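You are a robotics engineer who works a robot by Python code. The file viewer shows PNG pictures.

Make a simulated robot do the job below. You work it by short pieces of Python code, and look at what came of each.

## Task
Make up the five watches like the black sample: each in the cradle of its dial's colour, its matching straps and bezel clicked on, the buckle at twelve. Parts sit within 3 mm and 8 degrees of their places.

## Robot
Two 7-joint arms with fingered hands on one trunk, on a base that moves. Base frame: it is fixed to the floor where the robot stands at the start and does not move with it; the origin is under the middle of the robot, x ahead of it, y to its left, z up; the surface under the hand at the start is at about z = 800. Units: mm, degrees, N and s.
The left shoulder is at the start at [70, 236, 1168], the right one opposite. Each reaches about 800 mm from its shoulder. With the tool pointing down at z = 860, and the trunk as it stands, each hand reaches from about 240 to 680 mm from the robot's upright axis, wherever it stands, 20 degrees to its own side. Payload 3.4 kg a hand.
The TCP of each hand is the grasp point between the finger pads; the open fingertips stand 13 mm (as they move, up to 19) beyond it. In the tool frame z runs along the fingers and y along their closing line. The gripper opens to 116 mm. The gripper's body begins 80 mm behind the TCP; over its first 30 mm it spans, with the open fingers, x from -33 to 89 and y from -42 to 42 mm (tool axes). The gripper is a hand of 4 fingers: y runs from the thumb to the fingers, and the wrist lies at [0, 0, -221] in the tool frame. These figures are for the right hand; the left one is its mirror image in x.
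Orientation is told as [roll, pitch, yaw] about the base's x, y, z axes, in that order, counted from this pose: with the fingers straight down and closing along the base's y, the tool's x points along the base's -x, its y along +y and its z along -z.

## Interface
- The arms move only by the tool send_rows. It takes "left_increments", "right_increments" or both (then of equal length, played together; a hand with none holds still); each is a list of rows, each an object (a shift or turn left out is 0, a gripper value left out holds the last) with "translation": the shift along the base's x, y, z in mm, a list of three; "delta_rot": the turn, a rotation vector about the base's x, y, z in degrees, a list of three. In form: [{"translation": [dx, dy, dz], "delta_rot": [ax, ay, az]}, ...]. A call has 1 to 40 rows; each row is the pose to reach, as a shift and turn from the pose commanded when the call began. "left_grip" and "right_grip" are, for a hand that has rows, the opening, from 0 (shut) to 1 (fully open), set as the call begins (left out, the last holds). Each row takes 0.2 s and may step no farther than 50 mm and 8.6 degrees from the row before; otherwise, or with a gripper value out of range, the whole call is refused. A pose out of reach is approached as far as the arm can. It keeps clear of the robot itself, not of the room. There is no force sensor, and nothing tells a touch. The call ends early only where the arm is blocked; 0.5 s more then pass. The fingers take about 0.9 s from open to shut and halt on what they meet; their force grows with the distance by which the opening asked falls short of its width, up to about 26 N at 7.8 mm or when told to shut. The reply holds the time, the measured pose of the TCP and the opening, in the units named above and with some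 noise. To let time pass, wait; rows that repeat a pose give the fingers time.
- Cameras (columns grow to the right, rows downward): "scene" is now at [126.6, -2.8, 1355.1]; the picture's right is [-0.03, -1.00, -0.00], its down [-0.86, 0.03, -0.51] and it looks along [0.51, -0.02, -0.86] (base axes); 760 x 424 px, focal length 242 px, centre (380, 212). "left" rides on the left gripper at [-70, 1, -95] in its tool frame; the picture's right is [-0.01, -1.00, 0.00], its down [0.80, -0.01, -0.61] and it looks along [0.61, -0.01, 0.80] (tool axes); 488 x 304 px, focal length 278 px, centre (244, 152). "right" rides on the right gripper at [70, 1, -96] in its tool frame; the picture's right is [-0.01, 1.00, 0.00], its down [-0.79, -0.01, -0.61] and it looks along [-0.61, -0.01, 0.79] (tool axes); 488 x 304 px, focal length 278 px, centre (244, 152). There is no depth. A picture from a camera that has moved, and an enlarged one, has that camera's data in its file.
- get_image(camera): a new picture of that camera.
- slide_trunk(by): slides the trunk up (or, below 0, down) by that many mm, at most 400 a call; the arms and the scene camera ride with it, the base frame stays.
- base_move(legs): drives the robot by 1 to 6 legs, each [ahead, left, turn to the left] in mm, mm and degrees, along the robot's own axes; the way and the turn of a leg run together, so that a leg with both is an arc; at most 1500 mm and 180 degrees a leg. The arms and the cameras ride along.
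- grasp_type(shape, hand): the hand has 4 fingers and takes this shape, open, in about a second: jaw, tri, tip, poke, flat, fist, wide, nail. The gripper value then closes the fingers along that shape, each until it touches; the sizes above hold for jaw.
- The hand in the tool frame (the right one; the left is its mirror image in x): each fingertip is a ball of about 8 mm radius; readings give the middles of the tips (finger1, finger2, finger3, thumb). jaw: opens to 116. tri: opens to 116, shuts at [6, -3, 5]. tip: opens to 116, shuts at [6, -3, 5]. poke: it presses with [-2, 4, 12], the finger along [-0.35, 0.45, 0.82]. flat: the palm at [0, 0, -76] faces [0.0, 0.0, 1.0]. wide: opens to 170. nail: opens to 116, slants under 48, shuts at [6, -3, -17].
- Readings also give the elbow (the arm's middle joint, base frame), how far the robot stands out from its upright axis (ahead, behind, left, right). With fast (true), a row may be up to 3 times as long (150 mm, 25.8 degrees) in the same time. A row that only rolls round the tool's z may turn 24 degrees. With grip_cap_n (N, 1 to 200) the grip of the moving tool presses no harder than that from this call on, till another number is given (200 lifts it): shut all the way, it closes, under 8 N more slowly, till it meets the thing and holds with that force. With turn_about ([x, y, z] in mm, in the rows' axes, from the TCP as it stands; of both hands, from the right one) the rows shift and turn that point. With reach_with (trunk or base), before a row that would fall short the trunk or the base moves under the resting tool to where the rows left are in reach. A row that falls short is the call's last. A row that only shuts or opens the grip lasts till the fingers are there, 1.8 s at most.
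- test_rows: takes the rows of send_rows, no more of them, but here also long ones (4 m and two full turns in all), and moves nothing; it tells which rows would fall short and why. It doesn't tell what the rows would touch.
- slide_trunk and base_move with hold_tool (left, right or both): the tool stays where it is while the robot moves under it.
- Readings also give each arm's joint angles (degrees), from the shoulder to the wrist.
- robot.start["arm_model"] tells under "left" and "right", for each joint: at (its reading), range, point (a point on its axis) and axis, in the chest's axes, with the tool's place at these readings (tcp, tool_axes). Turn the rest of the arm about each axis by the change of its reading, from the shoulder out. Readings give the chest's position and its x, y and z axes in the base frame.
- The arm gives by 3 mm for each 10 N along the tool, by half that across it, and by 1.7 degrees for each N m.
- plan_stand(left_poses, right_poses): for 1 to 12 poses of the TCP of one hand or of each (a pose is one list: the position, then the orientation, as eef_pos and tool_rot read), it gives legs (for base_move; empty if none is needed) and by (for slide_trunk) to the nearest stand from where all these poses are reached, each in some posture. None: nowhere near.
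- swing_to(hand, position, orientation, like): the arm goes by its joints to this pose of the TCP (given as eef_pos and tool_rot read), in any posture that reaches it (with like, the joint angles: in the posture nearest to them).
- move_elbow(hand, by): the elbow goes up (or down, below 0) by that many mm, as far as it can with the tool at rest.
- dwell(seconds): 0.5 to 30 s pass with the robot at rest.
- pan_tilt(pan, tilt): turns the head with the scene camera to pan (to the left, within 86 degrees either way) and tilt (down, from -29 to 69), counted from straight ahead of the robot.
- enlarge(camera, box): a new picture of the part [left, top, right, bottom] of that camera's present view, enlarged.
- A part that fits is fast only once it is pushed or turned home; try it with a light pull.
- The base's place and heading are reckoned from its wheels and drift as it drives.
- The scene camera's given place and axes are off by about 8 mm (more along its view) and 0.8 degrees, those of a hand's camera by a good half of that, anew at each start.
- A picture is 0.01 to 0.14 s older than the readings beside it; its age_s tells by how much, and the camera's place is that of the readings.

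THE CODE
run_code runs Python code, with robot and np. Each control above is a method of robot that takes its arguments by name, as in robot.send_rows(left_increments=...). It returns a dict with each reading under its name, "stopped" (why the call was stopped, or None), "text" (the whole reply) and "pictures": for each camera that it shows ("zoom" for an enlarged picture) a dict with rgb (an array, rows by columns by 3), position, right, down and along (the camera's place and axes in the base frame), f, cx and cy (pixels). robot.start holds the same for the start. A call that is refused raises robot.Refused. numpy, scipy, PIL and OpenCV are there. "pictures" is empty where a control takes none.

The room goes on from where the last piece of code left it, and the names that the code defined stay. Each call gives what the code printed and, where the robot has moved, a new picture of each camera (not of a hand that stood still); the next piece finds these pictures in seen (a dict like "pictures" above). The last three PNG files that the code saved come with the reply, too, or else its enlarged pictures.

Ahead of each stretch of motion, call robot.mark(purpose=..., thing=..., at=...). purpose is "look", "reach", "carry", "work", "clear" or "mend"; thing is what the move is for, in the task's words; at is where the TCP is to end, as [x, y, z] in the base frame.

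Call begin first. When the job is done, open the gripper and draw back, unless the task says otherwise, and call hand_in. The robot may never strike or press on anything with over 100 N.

Request:
begin()

```text
The code runs in /workdir/runs/start0.
t: 0.0
left_eef_pos: [523.0, 191.9, 1039.7]
left_tool_rot: [-0.1, 0.1, 0.1]
left_width: 116.0
left_shape: jaw
left_fingertips: [[-18.4, 66.0, 4.9], [19.6, 65.7, 5.4], [18.7, -65.7, 5.2], [-19.1, -66.1, 5.2]]
left_joint angles: [85.3, 37.4, -66.8, 86.0, -95.5, 109.9, -43.1]
left_elbow: [303.2, 380.9, 1158.8]
right_eef_pos: [392.8, -267.3, 1072.6]
right_tool_rot: [0.1, 0.1, 0.1]
right_width: 115.6
right_shape: jaw
right_fingertips: [[19.6, 65.8, 5.3], [-19.0, 66.2, 4.6], [-18.4, -65.5, 4.2], [19.0, -65.8, 5.6]]
right_joint angles: [-20.4, 123.7, 34.3, 118.6, 122.1, -83.3, -47.5]
right_elbow: [148.3, -456.9, 1311.6]
trunk travel left (down, up): [-675.0, 265.0]
robot x, y, heading: [-1.0, 0.3, -0.1]
stands out: [619.0, 263.0, 456.0, 532.0]
chest position: [3.9, -0.3, 1168.6]
chest axes: [[1.0, 0.0, -0.0027], [0.0, 1.0, 0.0004], [0.0027, -0.0004, 1.0]]
head pan, tilt: [-1.8, 59.1]
at 0 s; pictures: scene, right, left
```

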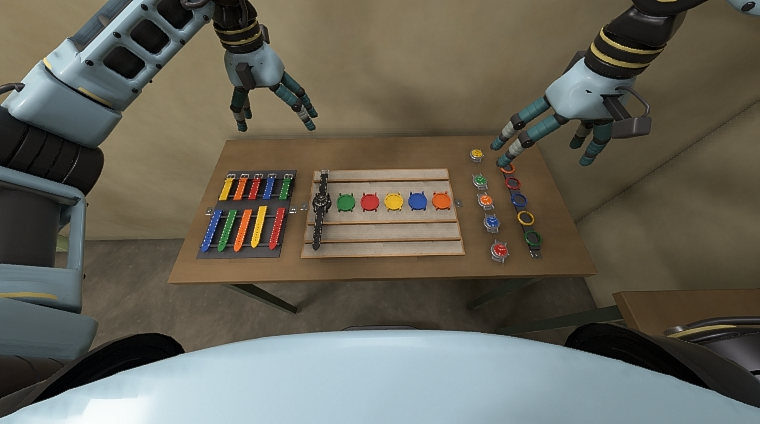

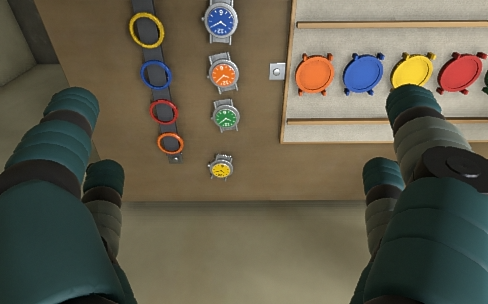

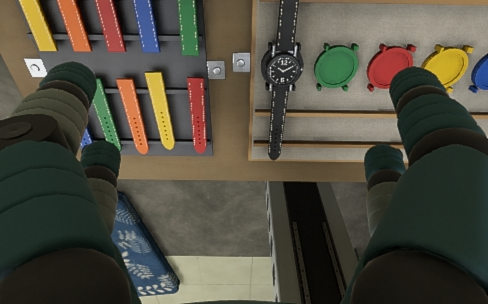

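```python
import numpy as np, json
from PIL import Image
print(robot.start.keys())
for k,v in robot.start.items():
    if k not in('pictures','text'): print(k,v)
for c,p in robot.start['pictures'].items():
    print(c,{k:v for k,v in p.items() if k!='rgb'})
r=robot.enlarge(camera='scene',box=[185,160,315,265])
r=robot.enlarge(camera='scene',box=[295,160,470,265])
r=robot.enlarge(camera='scene',box=[440,140,570,270])
print(r['text'])
print({k:v for k,v in r['pictures']['zoom'].items() if k!='rgb'}, r['pictures']['zoom']['rgb'].shape)
```

```text
dict_keys(['stopped', 'text', 't', 'left_eef_pos', 'left_tool_rot', 'left_width', 'left_shape', 'left_fingertips', 'left_joint angles', 'left_elbow', 'right_eef_pos', 'right_tool_rot', 'right_width', 'right_shape', 'right_fingertips', 'right_joint angles', 'right_elbow', 'trunk travel left (down, up)', 'robot x, y, heading', 'stands out', 'chest position', 'chest axes', 'head pan, tilt', 'pictures', 'arm_model'])
stopped None
t 0.0
left_eef_pos [523.0, 191.9, 1039.7]
left_tool_rot [-0.1, 0.1, 0.1]
left_width 116.0
left_shape jaw
left_fingertips [[-18.4, 66.0, 4.9], [19.6, 65.7, 5.4], [18.7, -65.7, 5.2], [-19.1, -66.1, 5.2]]
left_joint angles [85.3, 37.4, -66.8, 86.0, -95.5, 109.9, -43.1]
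left_elbow [303.2, 380.9, 1158.8]
right_eef_pos [392.8, -267.3, 1072.6]
right_tool_rot [0.1, 0.1, 0.1]
right_width 115.6
right_shape jaw
right_fingertips [[19.6, 65.8, 5.3], [-19.0, 66.2, 4.6], [-18.4, -65.5, 4.2], [19.0, -65.8, 5.6]]
right_joint angles [-20.4, 123.7, 34.3, 118.6, 122.1, -83.3, -47.5]
right_elbow [148.3, -456.9, 1311.6]
trunk travel left (down, up) [-675.0, 265.0]
robot x, y, heading [-1.0, 0.3, -0.1]
stands out [619.0, 263.0, 456.0, 532.0]
chest position [3.9, -0.3, 1168.6]
chest axes [[1.0, 0.0, -0.0027], [0.0, 1.0, 0.0004], [0.0027, -0.0004, 1.0]]
head pan, tilt [-1.8, 59.1]
arm_model {'left': {'at': [85.31, 37.37, -66.8, 85.97, -95.52, 109.92, -43.14], 'range': [[-66.0, 170.0], [-23.0, 147.0], [-147.0, 147.0], [2.0, 144.0], [-164.0, 164.0], [-115.0, 115.0], [-172.0, 172.0]], 'point': [[66.9, 169.6, 0.2], [66.9, 236.5, 0.2], [131.9, 286.3, -5.0], [300.4, 381.6, -7.1], [384.2, 333.8, 23.8], [516.6, 192.2, 94.7], [516.8, 192.2, 39.7]], 'axis': [[0.0, -1.0, 0.0004], [0.0791, 0.0004, 0.9969], [-0.7923, -0.6069, 0.0631], [0.1656, -0.3135, -0.935], [-0.6415, 0.6859, -0.3436], [0.7296, 0.6838, 0.0029], [-0.0043, 0.0003, 1.0]], 'slides': [False, False, False, False, False, False, False], 'tcp': [517.5, 192.2, -126.7], 'tool_axes': [[-1.0, 0.0, -0.0043], [0.0, 1.0, -0.0003], [0.0043, -0.0003, -1.0]]}, 'right': {'at': [-20.37, 123.66, 34.27, 118.56, 122.11, -83.31, -47.48], 'range': [[-66.0, 170.0], [-23.0, 147.0], [-147.0, 147.0], [2.0, 144.0], [-164.0, 164.0], [-115.0, 115.0], [-172.0, 172.0]], 'point': [[66.9, -168.8, 0.3], [66.9, -235.7, 0.4], [82.6, -304.0, 43.0], [146.1, -454.3, 147.1], [234.9, -405.7, 151.3], [385.9, -267.1, 127.9], [386.2, -267.1, 72.9]], 'axis': [[0.0, -1.0, 0.0004], [-0.9384, 0.0001, 0.3456], [0.1915, -0.8322, 0.5204], [-0.2907, 0.4583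, 0.8399], [0.7318, 0.672, -0.1134], [0.6766, -0.7363, 0.0031], [0.0043, -0.0003, -1.0]], 'slides': [False, False, False, False, False, False, False], 'tcp': [386.9, -267.1, -93.5], 'tool_axes': [[-1.0, -0.001, -0.0043], [-0.001, 1.0, -0.0003], [0.0043, -0.0003, -1.0]]}}
scene {'position': array([ 126.6,   -2.8, 1355.1]), 'right': array([-3.130e-02, -9.995e-01, -3.000e-04]), 'down': array([-0.8592,  0.0271, -0.511 ]), 'along': array([ 0.5108, -0.0158, -0.8596]), 'f': 242.0, 'cx': 380.0, 'cy': 212.0, 'age_s': 0.086}
right {'position': array([ 324.2, -267.2, 1169.1]), 'right': array([0.0087, 1.    , 0.001 ]), 'down': array([ 0.7948, -0.0076,  0.607 ]), 'along': array([ 0.607 , -0.0044, -0.7948]), 'f': 278.4, 'cx': 244.0, 'cy': 152.0, 'age_s': 0.107}
left {'position': array([ 592.9,  192. , 1134.1]), 'right': array([ 0.0099, -1.    ,  0.0012]), 'down': array([-0.7939, -0.0073,  0.6079]), 'along': array([-0.6079, -0.0069, -0.7939]), 'f': 278.4, 'cx': 244.0, 'cy': 152.0, 'age_s': 0.102}
3.26 times; it has an f, cx and cy of its own
{'position': array([ 126.6,   -2.8, 1355.1]), 'right': array([-3.130e-02, -9.995e-01, -3.000e-04]), 'down': array([-0.8592,  0.0271, -0.511 ]), 'along': array([ 0.5108, -0.0158, -0.8596]), 'f': 789.2, 'cx': -27.7, 'cy': 234.8, 'age_s': 0.086} (424, 760, 3)
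at 0 s; pictures: 002_zoom.png, 003_zoom.png, 004_zoom.png
```

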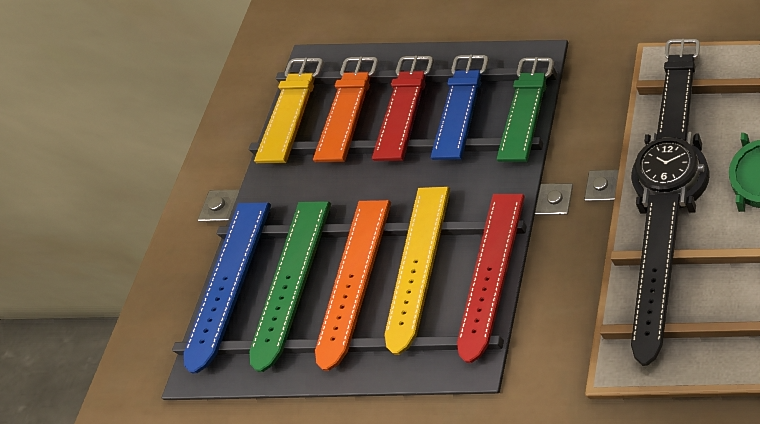

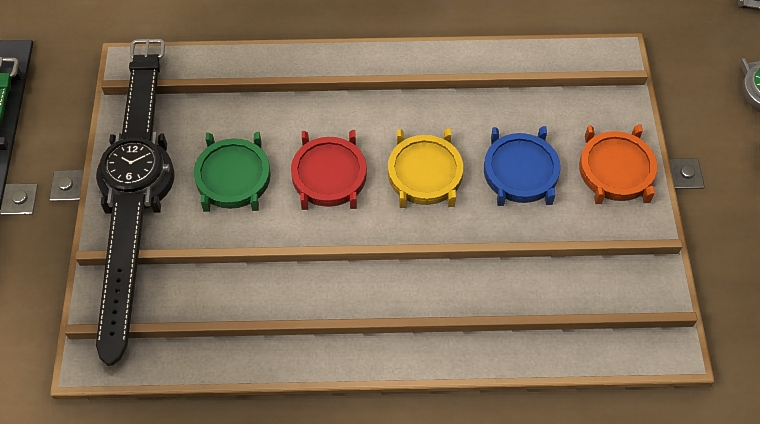

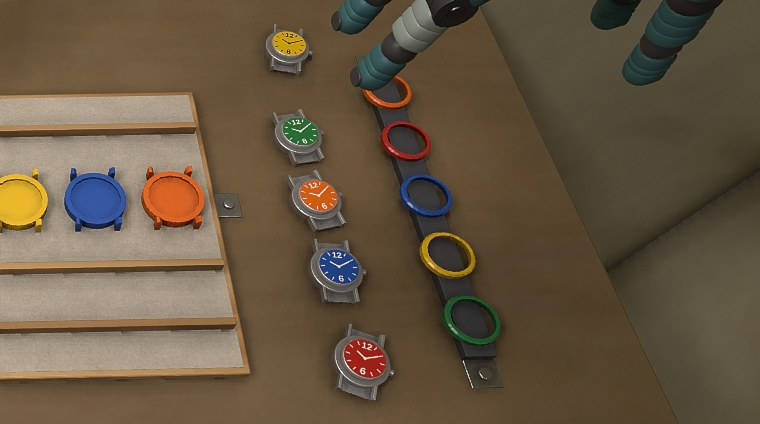

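```python
r1=robot.enlarge(camera='scene',box=[295,180,365,222])
r2=robot.enlarge(camera='left',box=[245,20,375,110])
r3=robot.enlarge(camera='right',box=[130,0,290,100])
```

```text
at 0 s; pictures: 005_zoom.png, 006_zoom.png, 007_zoom.png
```

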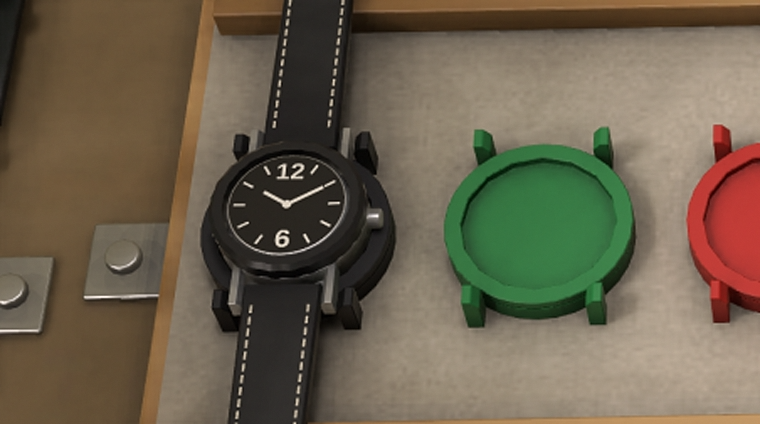

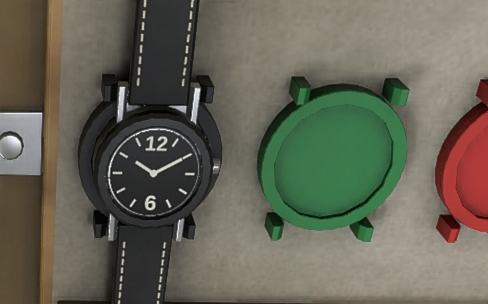

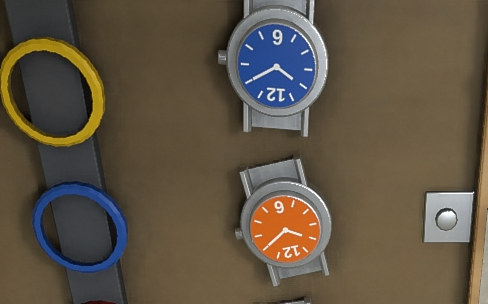

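```python
r1=robot.enlarge(camera='right',box=[190,45,270,100])
r2=robot.enlarge(camera='scene',box=[480,230,550,270])
r3=robot.enlarge(camera='scene',box=[215,165,300,225])
```

```text
at 0 s; pictures: 008_zoom.png, 009_zoom.png, 010_zoom.png
```

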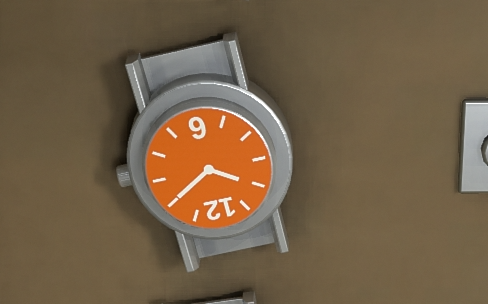

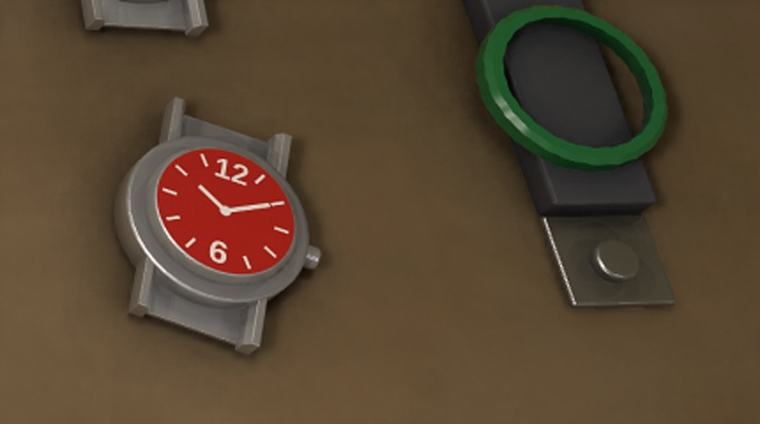

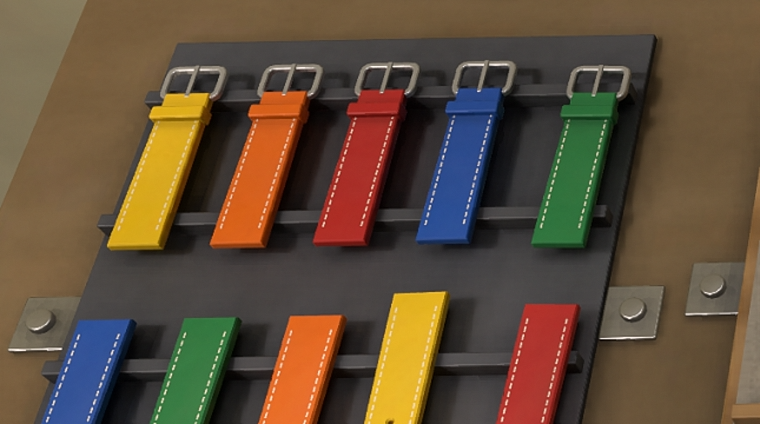

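```python
r1=robot.enlarge(camera='left',box=[95,0,225,90])
r2=robot.enlarge(camera='right',box=[130,85,260,185])
r3=robot.enlarge(camera='right',box=[280,30,400,110])
```

```text
at 0 s; pictures: 011_zoom.png, 012_zoom.png, 013_zoom.png
```

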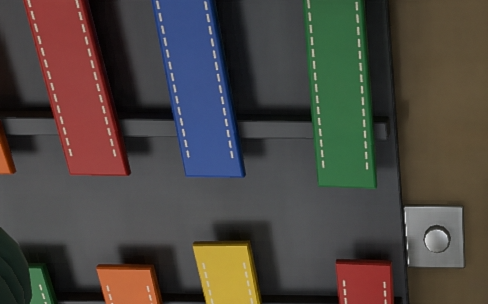

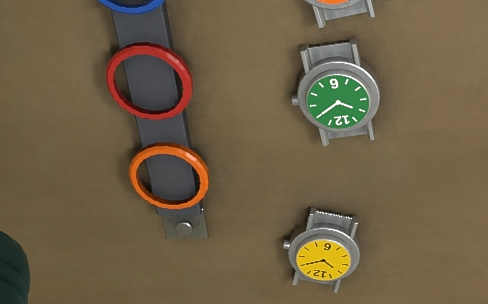

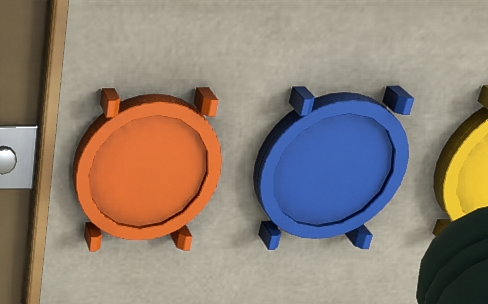

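```python
import cv2, os, pickle
from scipy.spatial.transform import Rotation as Rot
def P(p): # cam dict -> (C,R(cols right,down,along),f,cx,cy)
    return np.array(p['position'],float), np.stack([p['right'],p['down'],p['along']],1).astype(float), p['f'],p['cx'],p['cy']
def proj(p,X):
    C,R,f,cx,cy=P(p); q=(np.asarray(X,float)-C)@R
    return np.stack([cx+f*q[...,0]/q[...,2], cy+f*q[...,1]/q[...,2]],-1)
def ray(p,uv):
    C,R,f,cx,cy=P(p); uv=np.asarray(uv,float)
    d=np.stack([(uv[...,0]-cx)/f,(uv[...,1]-cy)/f,np.ones(uv.shape[:-1])],-1)@R.T
    return C,d/np.linalg.norm(d,axis=-1,keepdims=True)
def onz(p,uv,z):
    C,d=ray(p,uv); return C+d*((z-C[2])/d[...,2])[...,None]
def tri(obs):
    A=np.zeros((3,3));b=np.zeros(3)
    for p,uv in obs:
        C,d=ray(p,uv);M=np.eye(3)-np.outer(d,d);A+=M;b+=M@C
    X=np.linalg.solve(A,b)
    return X,[np.linalg.norm(np.cross(X-ray(p,uv)[0],ray(p,uv)[1])) for p,uv in obs]
SZ={'scene':(760,424),'left':(488,304),'right':(488,304)}
def mosaic(cam,box=None,k=4):
    # stitched k-times picture of a box of the present view
    W,H=SZ[cam]
    if box is None: box=[0,0,W,H]
    base=robot.get_image(camera=cam)['pictures'][cam]
    l,t,r,b=box
    out=np.zeros((int((b-t)*k),int((r-l)*k),3),np.uint8)
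    tw,th=W/k,H/k
    nx=int(np.ceil((r-l)/(tw-2)));ny=int(np.ceil((b-t)/(th-2)))
    m=dict(base); m.update(f=base['f']*k,cx=(base['cx']-l)*k,cy=(base['cy']-t)*k)
    for i in range(nx):
        for j in range(ny):
            x0=min(max(0,l+i*(tw-2)-1),W-tw);y0=min(max(0,t+j*(th-2)-1),H-th)
            z=robot.enlarge(camera=cam,box=[x0,y0,x0+tw,y0+th])['pictures']['zoom']
            s=m['f']/z['f']
            M=np.array([[s,0,m['cx']-s*z['cx']+0.5*s-0.5],[0,s,m['cy']-s*z['cy']+0.5*s-0.5]])
            w=cv2.warpAffine(z['rgb'],M,(out.shape[1],out.shape[0]),flags=cv2.INTER_CUBIC)
            mk=cv2.warpAffine(np.pad(np.ones((H-4,W-4),np.uint8),2),M,(out.shape[1],out.shape[0]),flags=cv2.INTER_NEAREST)>0
            out[mk]=w[mk]
    m['rgb']=out
    return m
def save(n,im): Image.fromarray(np.ascontiguousarray(im)).save(n)
import time
t0=time.time()
S0=mosaic('scene',[170,130,600,290],6)
print(time.time()-t0)
R0=mosaic('right',[60,0,488,210],4)
L0=mosaic('left',[0,0,488,190],4)
save('S0.png',S0['rgb']);save('R0.png',R0['rgb']);save('L0.png',L0['rgb'])
print(time.time()-t0, S0['rgb'].shape)
for m in (S0,R0,L0): print({k:v for k,v in m.items() if k!='rgb'})
```

```text
7.541862726211548
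24.245912551879883 (960, 2580, 3)
{'position': array([ 126.6,   -2.8, 1355.1]), 'right': array([-3.130e-02, -9.995e-01, -3.000e-04]), 'down': array([-0.8592,  0.0271, -0.511 ]), 'along': array([ 0.5108, -0.0158, -0.8596]), 'f': 1452.0, 'cx': 1260.0, 'cy': 492.0, 'age_s': 0.086}
{'position': array([ 324.2, -267.2, 1169.1]), 'right': array([0.0087, 1.    , 0.001 ]), 'down': array([ 0.7948, -0.0076,  0.607 ]), 'along': array([ 0.607 , -0.0044, -0.7948]), 'f': 1113.6, 'cx': 736.0, 'cy': 608.0, 'age_s': 0.107}
{'position': array([ 592.9,  192. , 1134.1]), 'right': array([ 0.0099, -1.    ,  0.0012]), 'down': array([-0.7939, -0.0073,  0.6079]), 'along': array([-0.6079, -0.0069, -0.7939]), 'f': 1113.6, 'cx': 976.0, 'cy': 608.0, 'age_s': 0.102}
at 0 s; pictures: R0.png, L0.png
```

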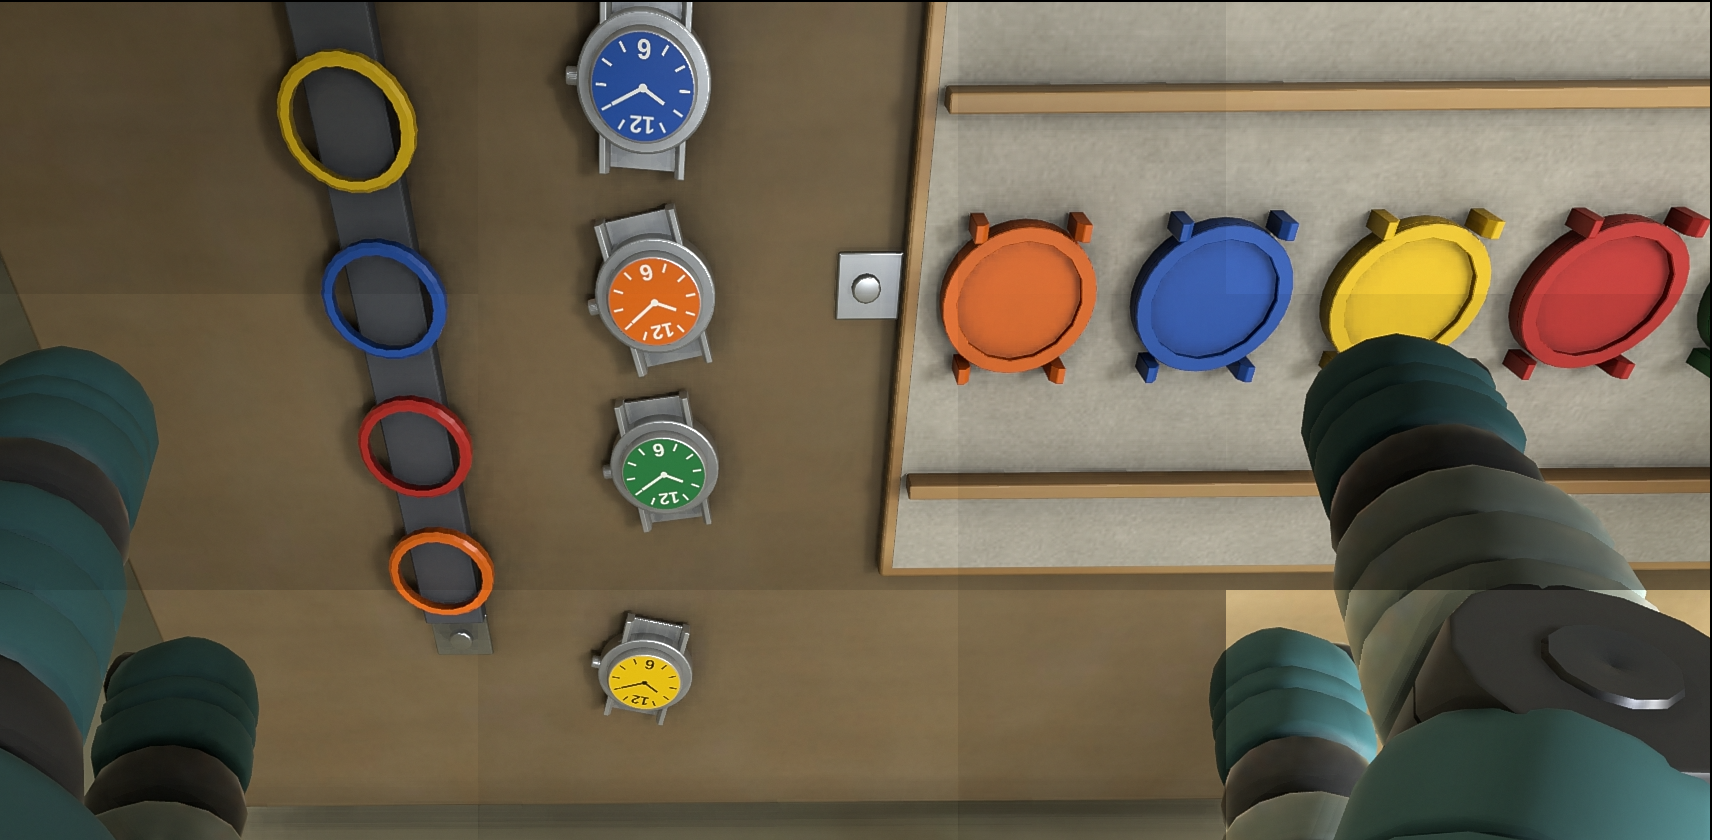

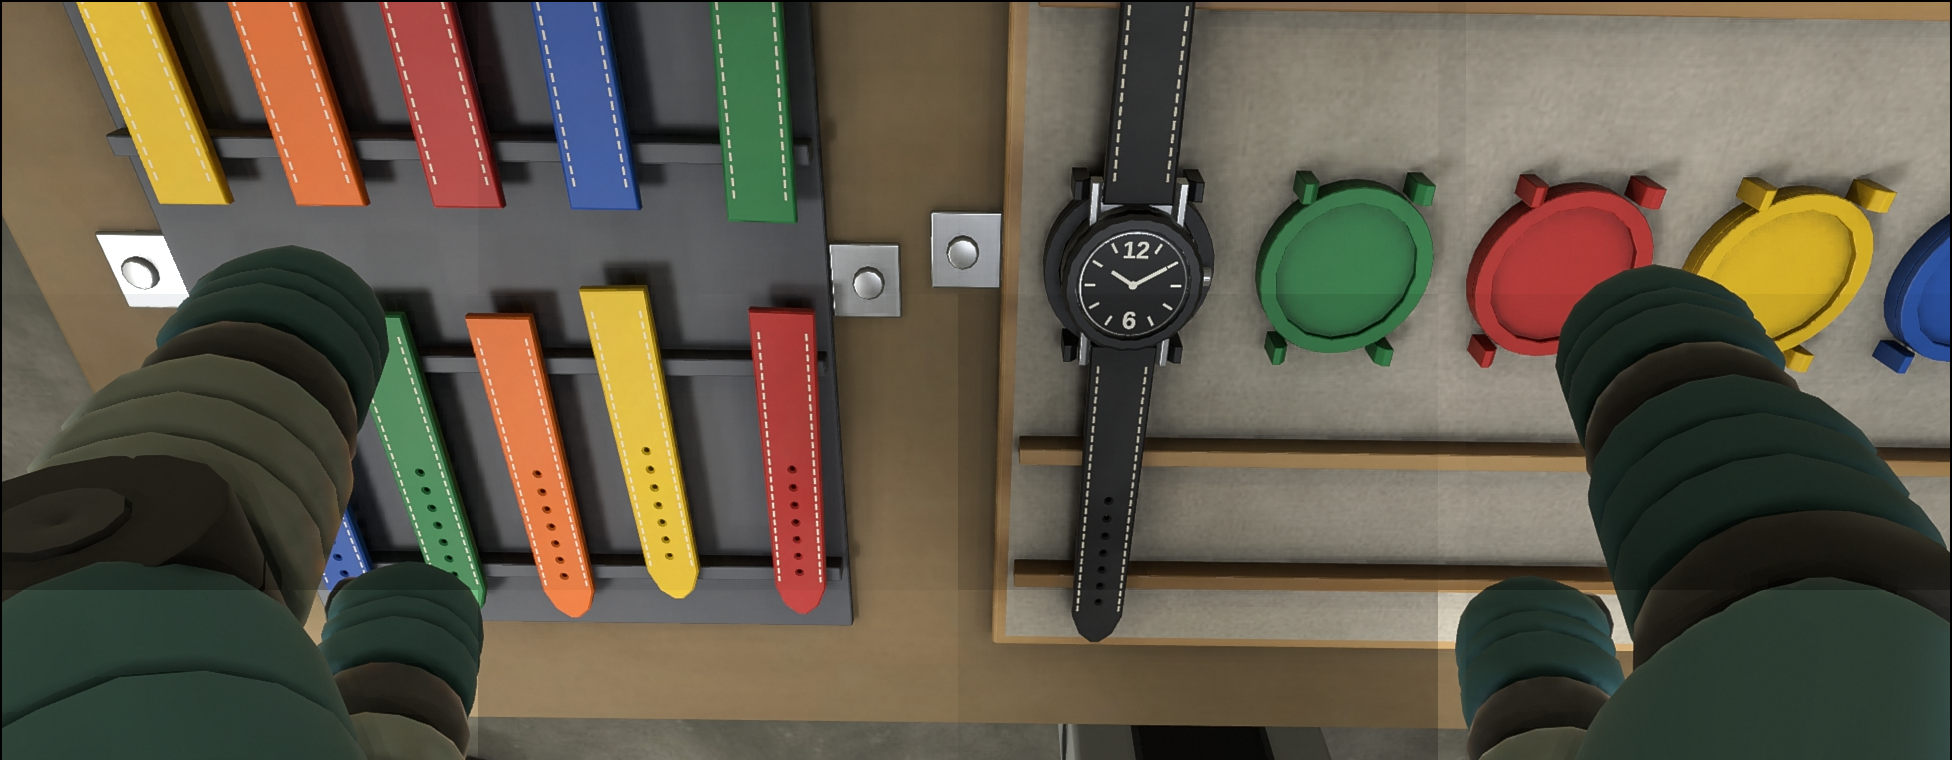

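View /workdir/runs/start0/S0.png

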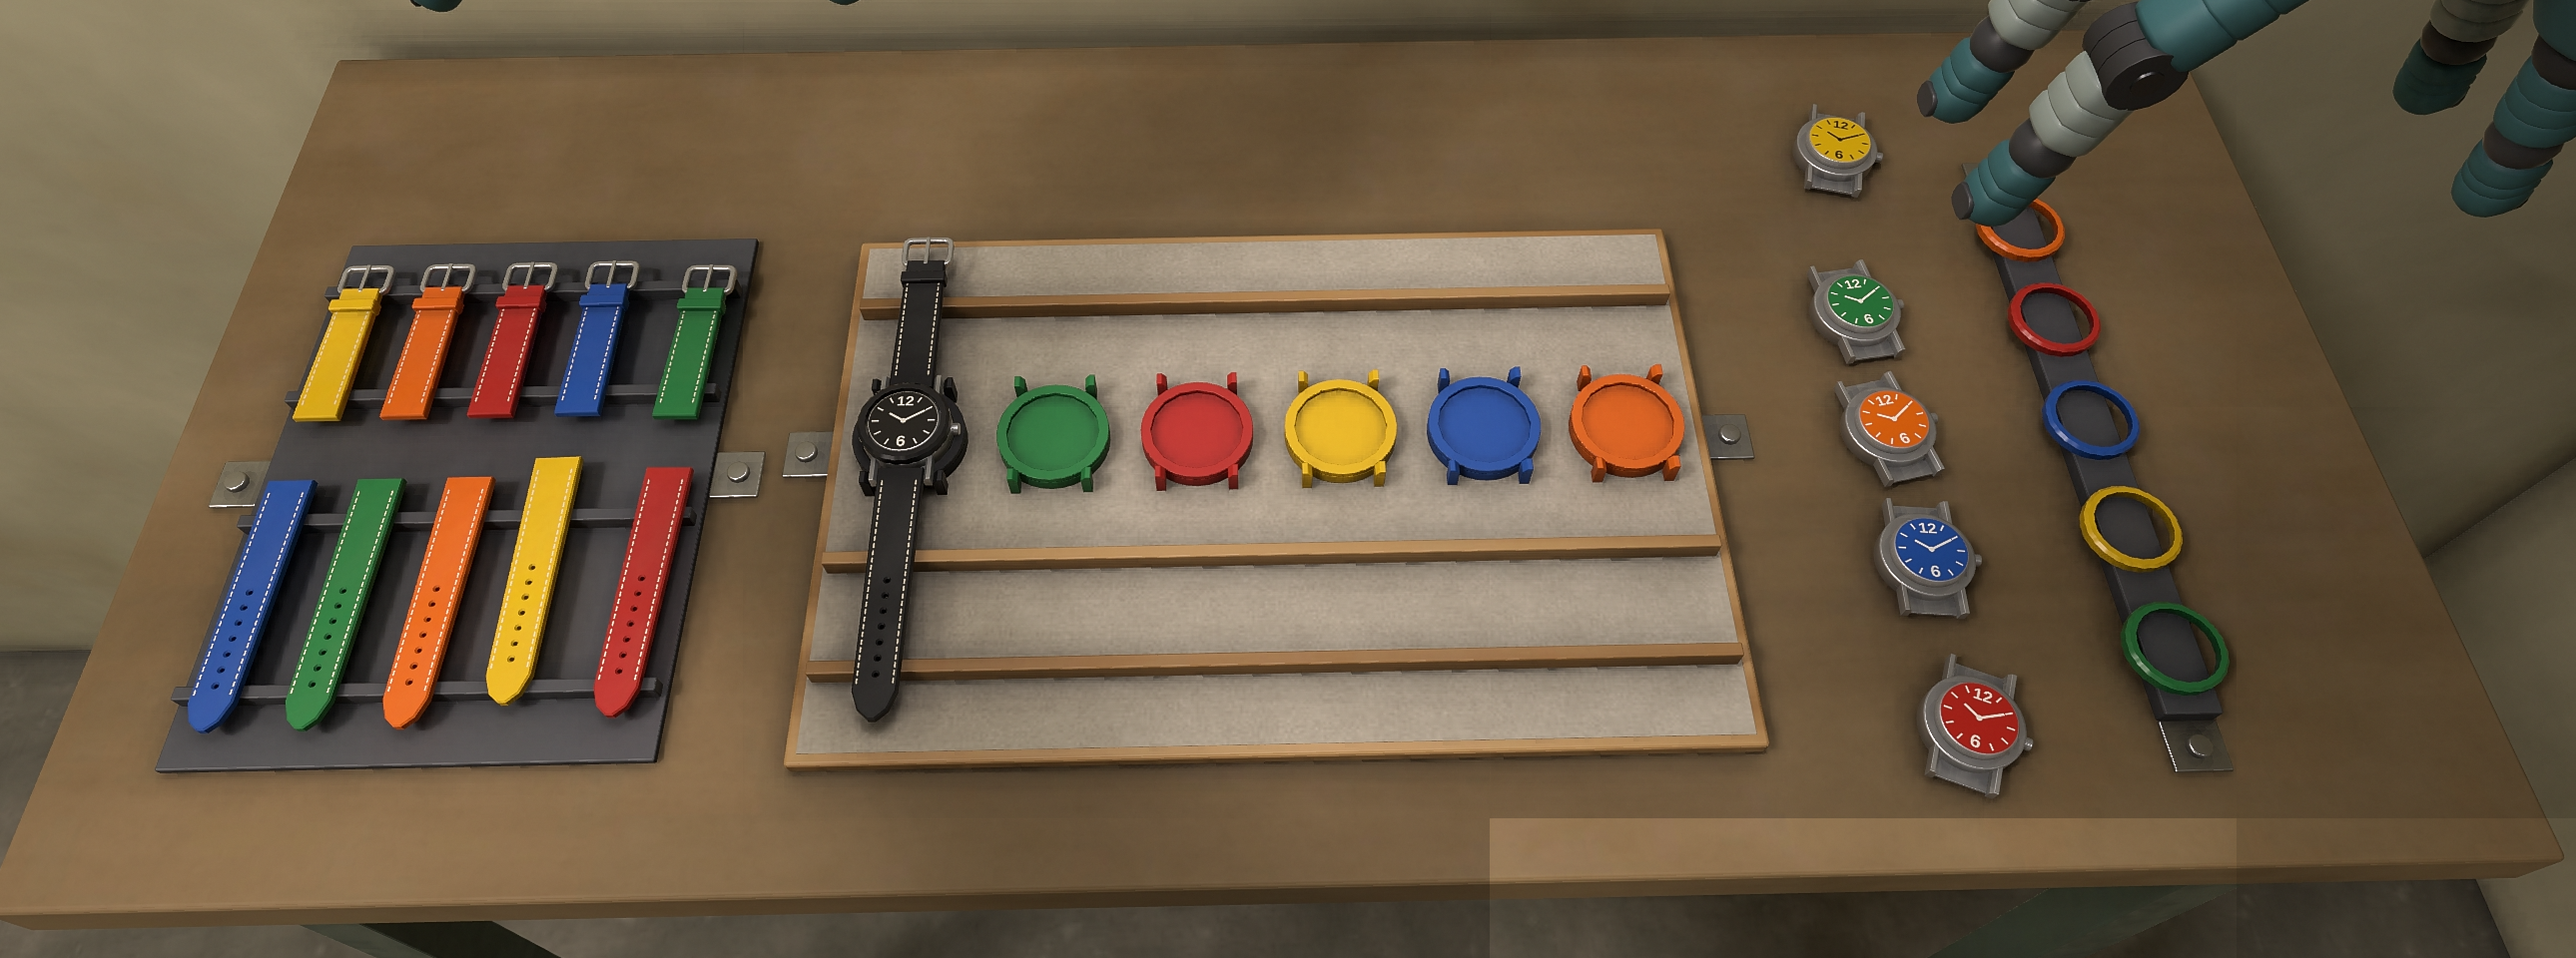

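```python
k=2580/2576
def s(u,v): return (S0,(u*k,v*k))
tests={'black':[s(903,420),(L0,(1133,284))],'orange':[s(1893.5,419),(R0,(654,302))],'blue':[s(1932,549),(R0,(643,89))],
'green':[s(1861,301),(R0,(664,474))],'yellow':[s(1841,139),(R0,(645,683))],
'screwR':[s(1730,434),(R0,(866,288))],'screwL':[s(806,452),(L0,(962,252))],'screwrack':[s(738,472),(L0,(868,283))],'screwrackL':[s(237,481),(L0,(139,273))],
'traycornFR':[s(1661,230),(R0,(881,574))],'traycornNL':[s(785,767),(L0,(993,641))],'rackNR':[s(657,762),(L0,(853,625))],
'holeblk':[s(877,675),(L0,(1098,602))],'holered':[s(618,672),(L0,(799,572))]}
for n,o in tests.items():
    X,e=tri(o);print(n,X.round(1),np.round(e,1))
def ortho(p,z,xr,yr,res=4):
    # top view: up = +x, left = +y
    xs=np.arange(xr[1],xr[0],-1/res)-0.5/res;ys=np.arange(yr[1],yr[0],-1/res)-0.5/res
    Y,X=np.meshgrid(ys,xs)
    uv=proj(p,np.stack([X,Y,np.full_like(X,z)],-1)).astype(np.float32)-0.5
    return cv2.remap(p['rgb'],uv[...,0],uv[...,1],cv2.INTER_CUBIC)
def grid(im,xr,yr,res,step=10,lab=2):
    im=im.copy();ov=im.copy()
    for x in np.arange(np.ceil(xr[0]/step)*step,xr[1],step):
        r=int(round((xr[1]-x)*res));cv2.line(ov,(0,r),(im.shape[1],r),(255,255,255),1)
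    for y in np.arange(np.ceil(yr[0]/step)*step,yr[1],step):
        c=int(round((yr[1]-y)*res));cv2.line(ov,(c,0),(c,im.shape[0]),(255,255,255),1)
    im=cv2.addWeighted(im,0.78,ov,0.22,0)
    for x in np.arange(np.ceil(xr[0]/step/lab)*step*lab,xr[1],step*lab):
        r=int(round((xr[1]-x)*res));cv2.putText(im,'%g'%x,(2,r-2),0,0.45,(0,255,255),1)
    for y in np.arange(np.ceil(yr[0]/step/lab)*step*lab,yr[1],step*lab):
        c=int(round((yr[1]-y)*res));cv2.putText(im,'%g'%y,(c+2,12),0,0.45,(0,255,255),1)
    return im
xr=(290,640);yr=(-420,440)
save('o.png',grid(ortho(S0,812,xr,yr,2.3),xr,yr,2.3,20,2))
```

```text
black [477.1 143.3 831.5] [3.5 3.5]
orange [ 466.2 -293.   825. ] [3.3 3.3]
blue [ 401.9 -292.5  825.7] [2.9 2.9]
green [ 529.6 -293.1  826.6] [3.5 3.5]
yellow [ 628.2 -306.2  827.6] [3.9 3.9]
screwR [ 466.4 -223.8  815.2] [3.6 3.6]
screwL [477.4 191.4 808.3] [3.4 3.4]
screwrack [467.8 219.8 808.9] [3.2 3.2]
screwrackL [469.3 436.  811.9] [1.7 1.7]
traycornFR [ 581.2 -211.6  817.8] [4. 4.]
traycornNL [330.  180.  809.4] [2.8 2.8]
rackNR [335.  232.3 806.5] [3. 3.]
holeblk [360.8 143.9 825.3] [3.3 3.3]
holered [368.5 248.4 819.8] [2.4 2.4]
at 0 s; pictures: o.png
```

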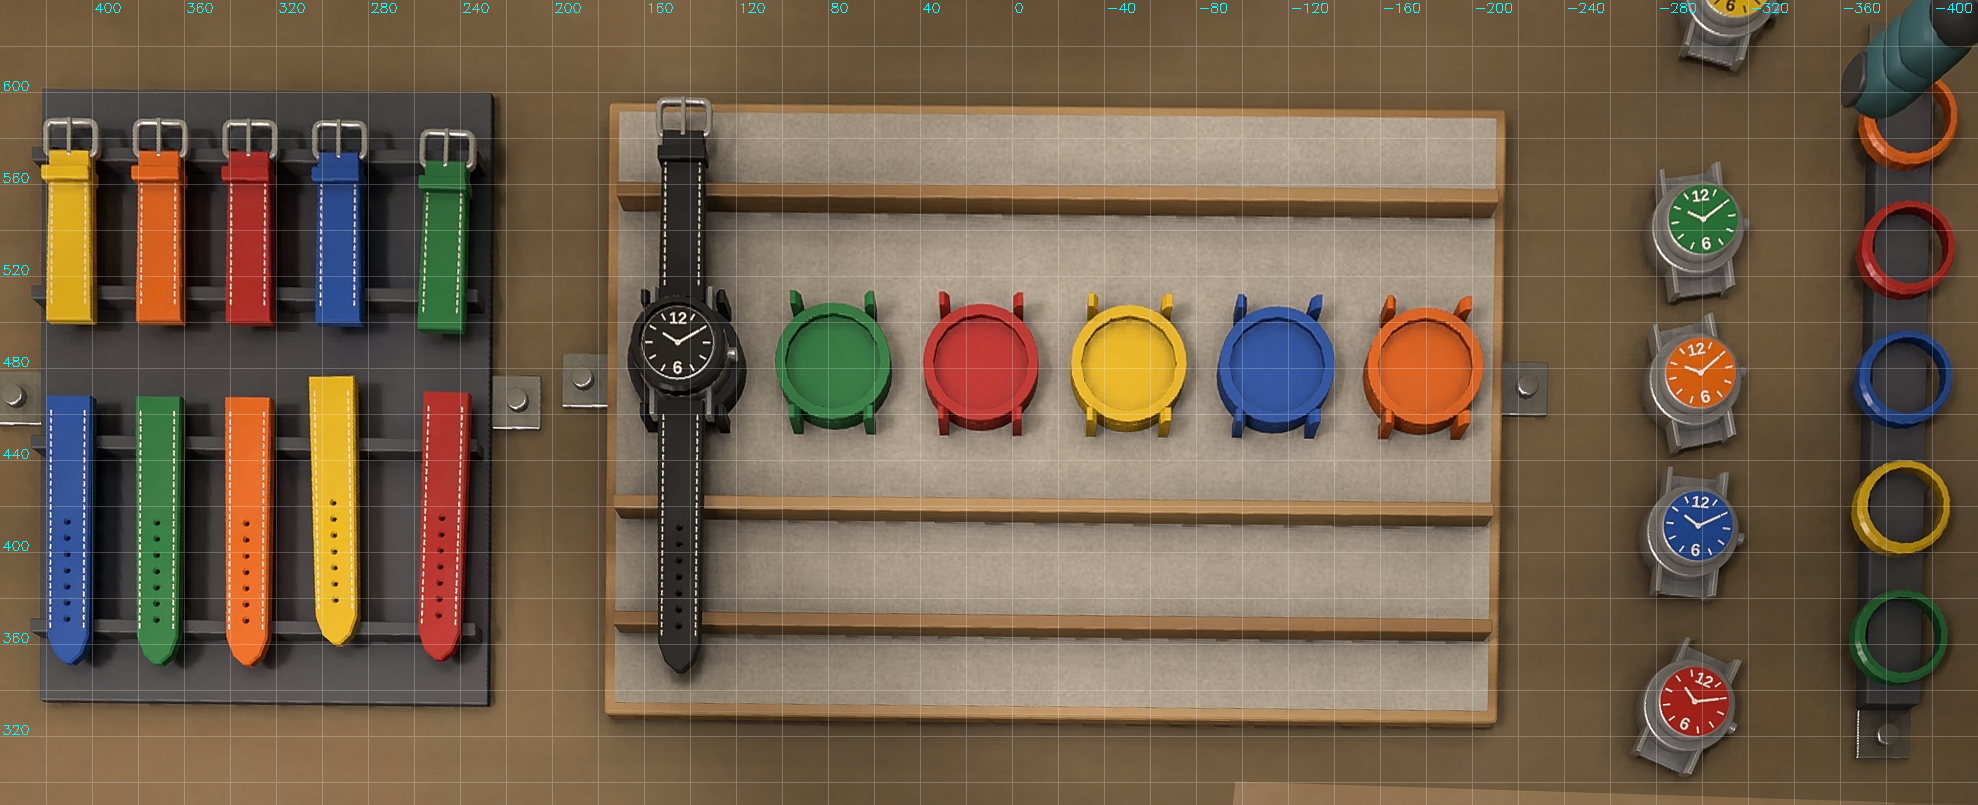

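```python
def crop(m,box,k=3,step=None):
    l,t,r,b=box
    im=cv2.resize(m['rgb'][t:b,l:r],None,fx=k,fy=k,interpolation=cv2.INTER_CUBIC)
    if step:
        for u in range((l//step+1)*step,r,step):
            cv2.line(im,(int((u-l)*k),0),(int((u-l)*k),8),(0,255,255),1);cv2.putText(im,str(u),(int((u-l)*k)-12,20),0,0.4,(0,255,255),1)
        for v in range((t//step+1)*step,b,step):
            cv2.line(im,(0,int((v-t)*k)),(8,int((v-t)*k)),(0,255,255),1);cv2.putText(im,str(v),(10,int((v-t)*k)+4),0,0.4,(0,255,255),1)
    return im
def gam(im,g=0.6): return (255*(im/255.)**g).astype(np.uint8)
H0=mosaic('scene',[480,40,670,180],6)
save('a.png',H0['rgb'])
Lz=mosaic('left',[250,30,370,100],6)
save('b.png',gam(cv2.resize(Lz['rgb'],None,fx=2,fy=2,interpolation=cv2.INTER_CUBIC)))
Rz=mosaic('right',[190,0,262,100],6)
save('c.png',np.hstack([cv2.resize(Rz['rgb'],None,fx=2,fy=2,interpolation=cv2.INTER_CUBIC),crop(S0,[1870,490,2050,790],4)]))
```

```text
at 0 s; pictures: a.png, b.png, c.png
```

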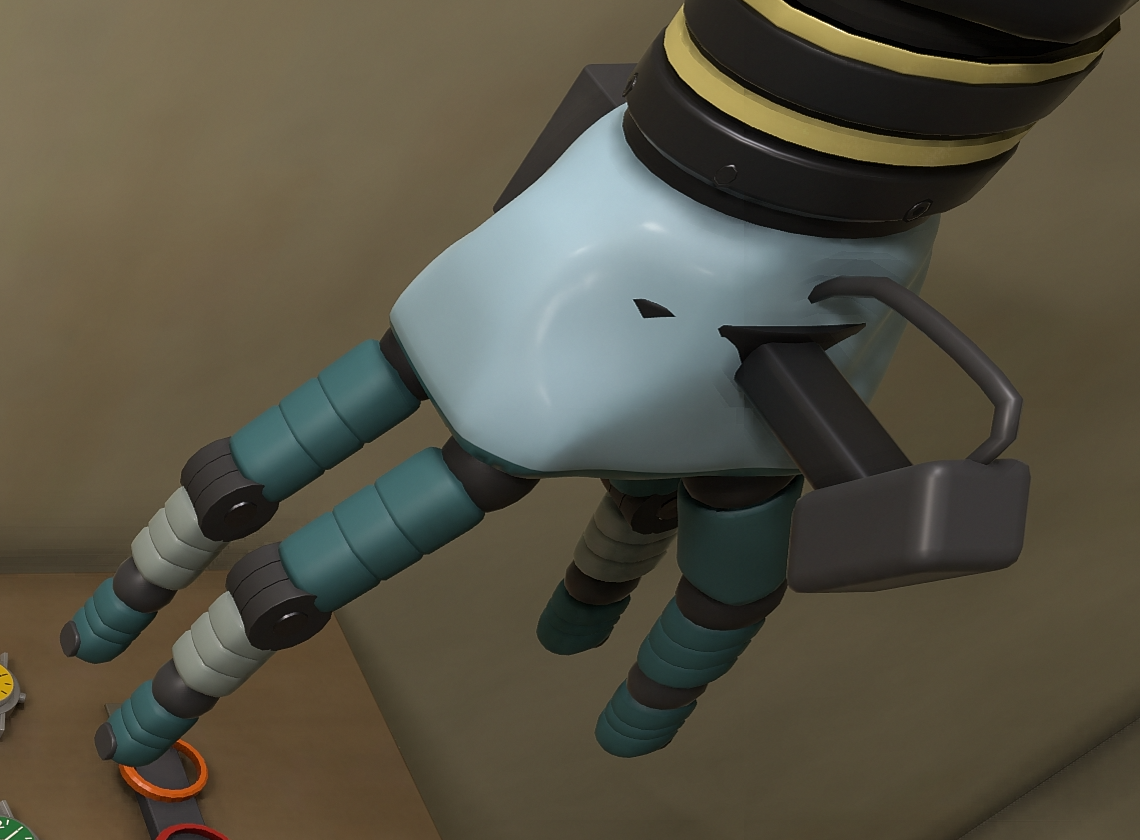

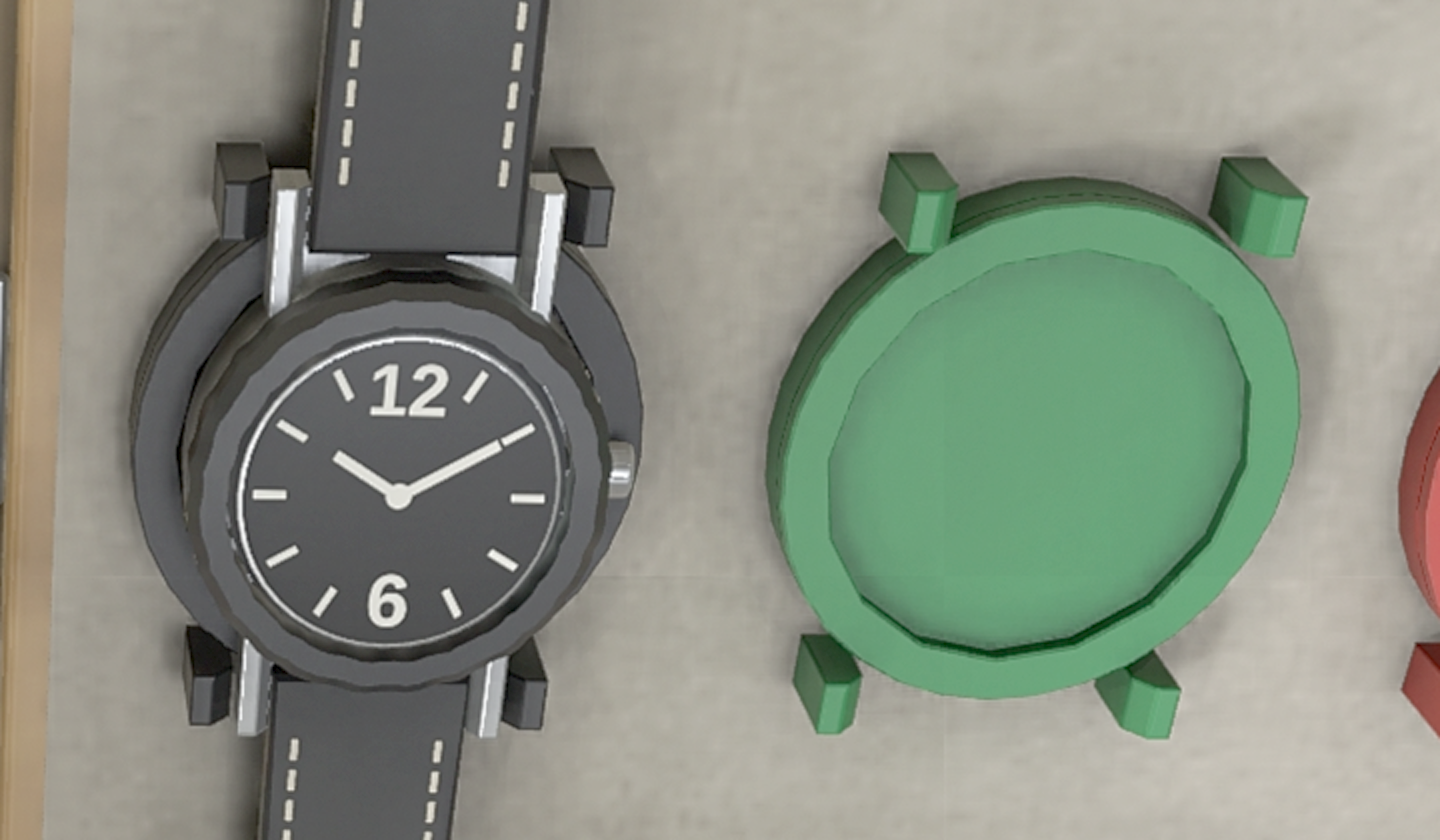

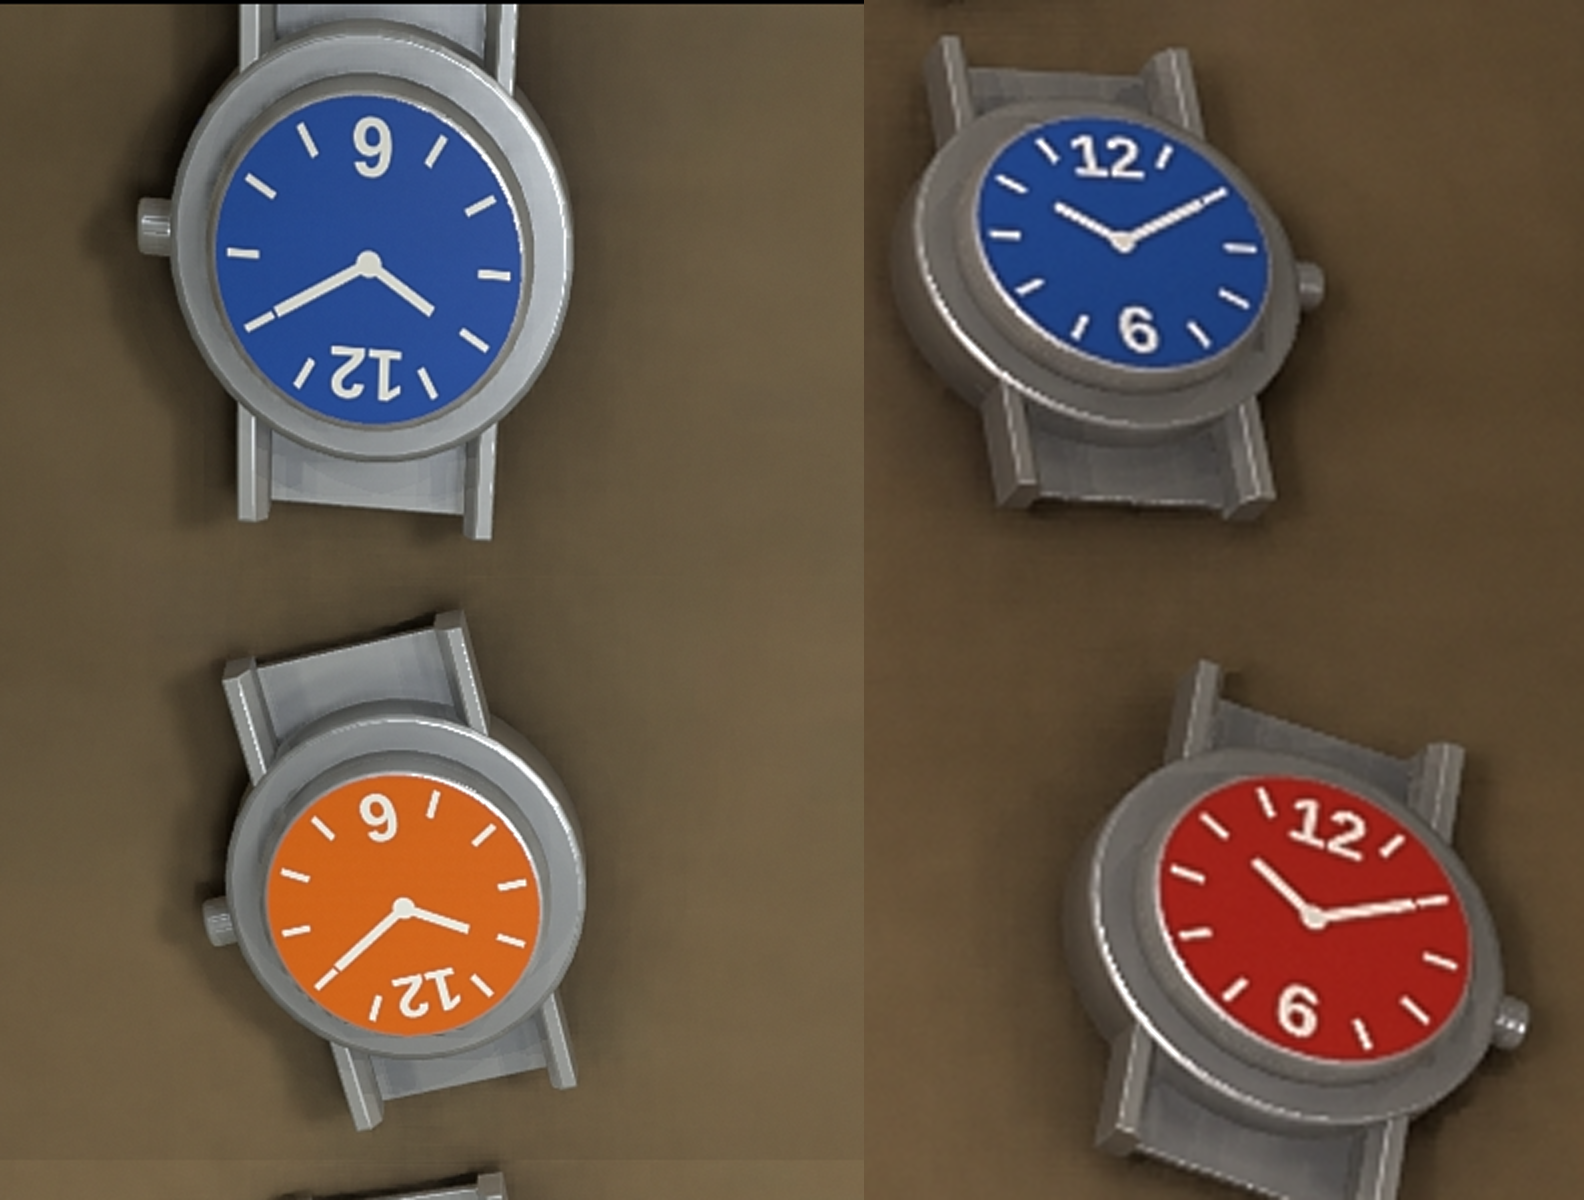

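```python
Lf=mosaic('left',[0,0,488,170],6)
Rf=mosaic('right',[120,0,488,190],6)
def patch(p,c,z,half,res=8):
    return ortho(p,z,(c[0]-half,c[0]+half),(c[1]-half,c[1]+half),res)
def match(pa,ca,pb,cb,z,half=12,srch=3,res=8,mask=None):
    # ca, cb: xy on plane z in each camera; returns refined cb
    A=cv2.cvtColor(patch(pa,ca,z,half,res),cv2.COLOR_RGB2GRAY).astype(np.float32)
    B=cv2.cvtColor(patch(pb,cb,z,half+srch,res),cv2.COLOR_RGB2GRAY).astype(np.float32)
    A=cv2.GaussianBlur(A,(0,0),1.5)-cv2.GaussianBlur(A,(0,0),10);B=cv2.GaussianBlur(B,(0,0),1.5)-cv2.GaussianBlur(B,(0,0),10)
    r=cv2.matchTemplate(B,A,cv2.TM_CCOEFF_NORMED)
    i,j=np.unravel_index(r.argmax(),r.shape)
    i=min(max(i,1),r.shape[0]-2);j=min(max(j,1),r.shape[1]-2)
    di=0.5*(r[i-1,j]-r[i+1,j])/(r[i-1,j]-2*r[i,j]+r[i+1,j]);dj=0.5*(r[i,j-1]-r[i,j+1])/(r[i,j-1]-2*r[i,j]+r[i,j+1])
    return np.array([cb[0]-(i+di-srch*res)/res,cb[1]-(j+dj-srch*res)/res]),r.max()
# crops for manual picks of cradle posts
def uvL(u,v): return np.array([u,v])*1.5
def uvR(u,v): return np.array([(u/4+60-120)*6,v*1.5])
save('a.png',np.vstack([crop(S0,[980,350,1420,510],4,20),crop(S0,[1270,345,1710,505],4,20)]))
save('b.png',crop(Lf,[1860,230,2880,590],1.9,50))
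save('c.png',crop(Rf,[1030,290,2208,600],1.65,50))
```

```text
at 0 s; pictures: a.png, b.png, c.png
```

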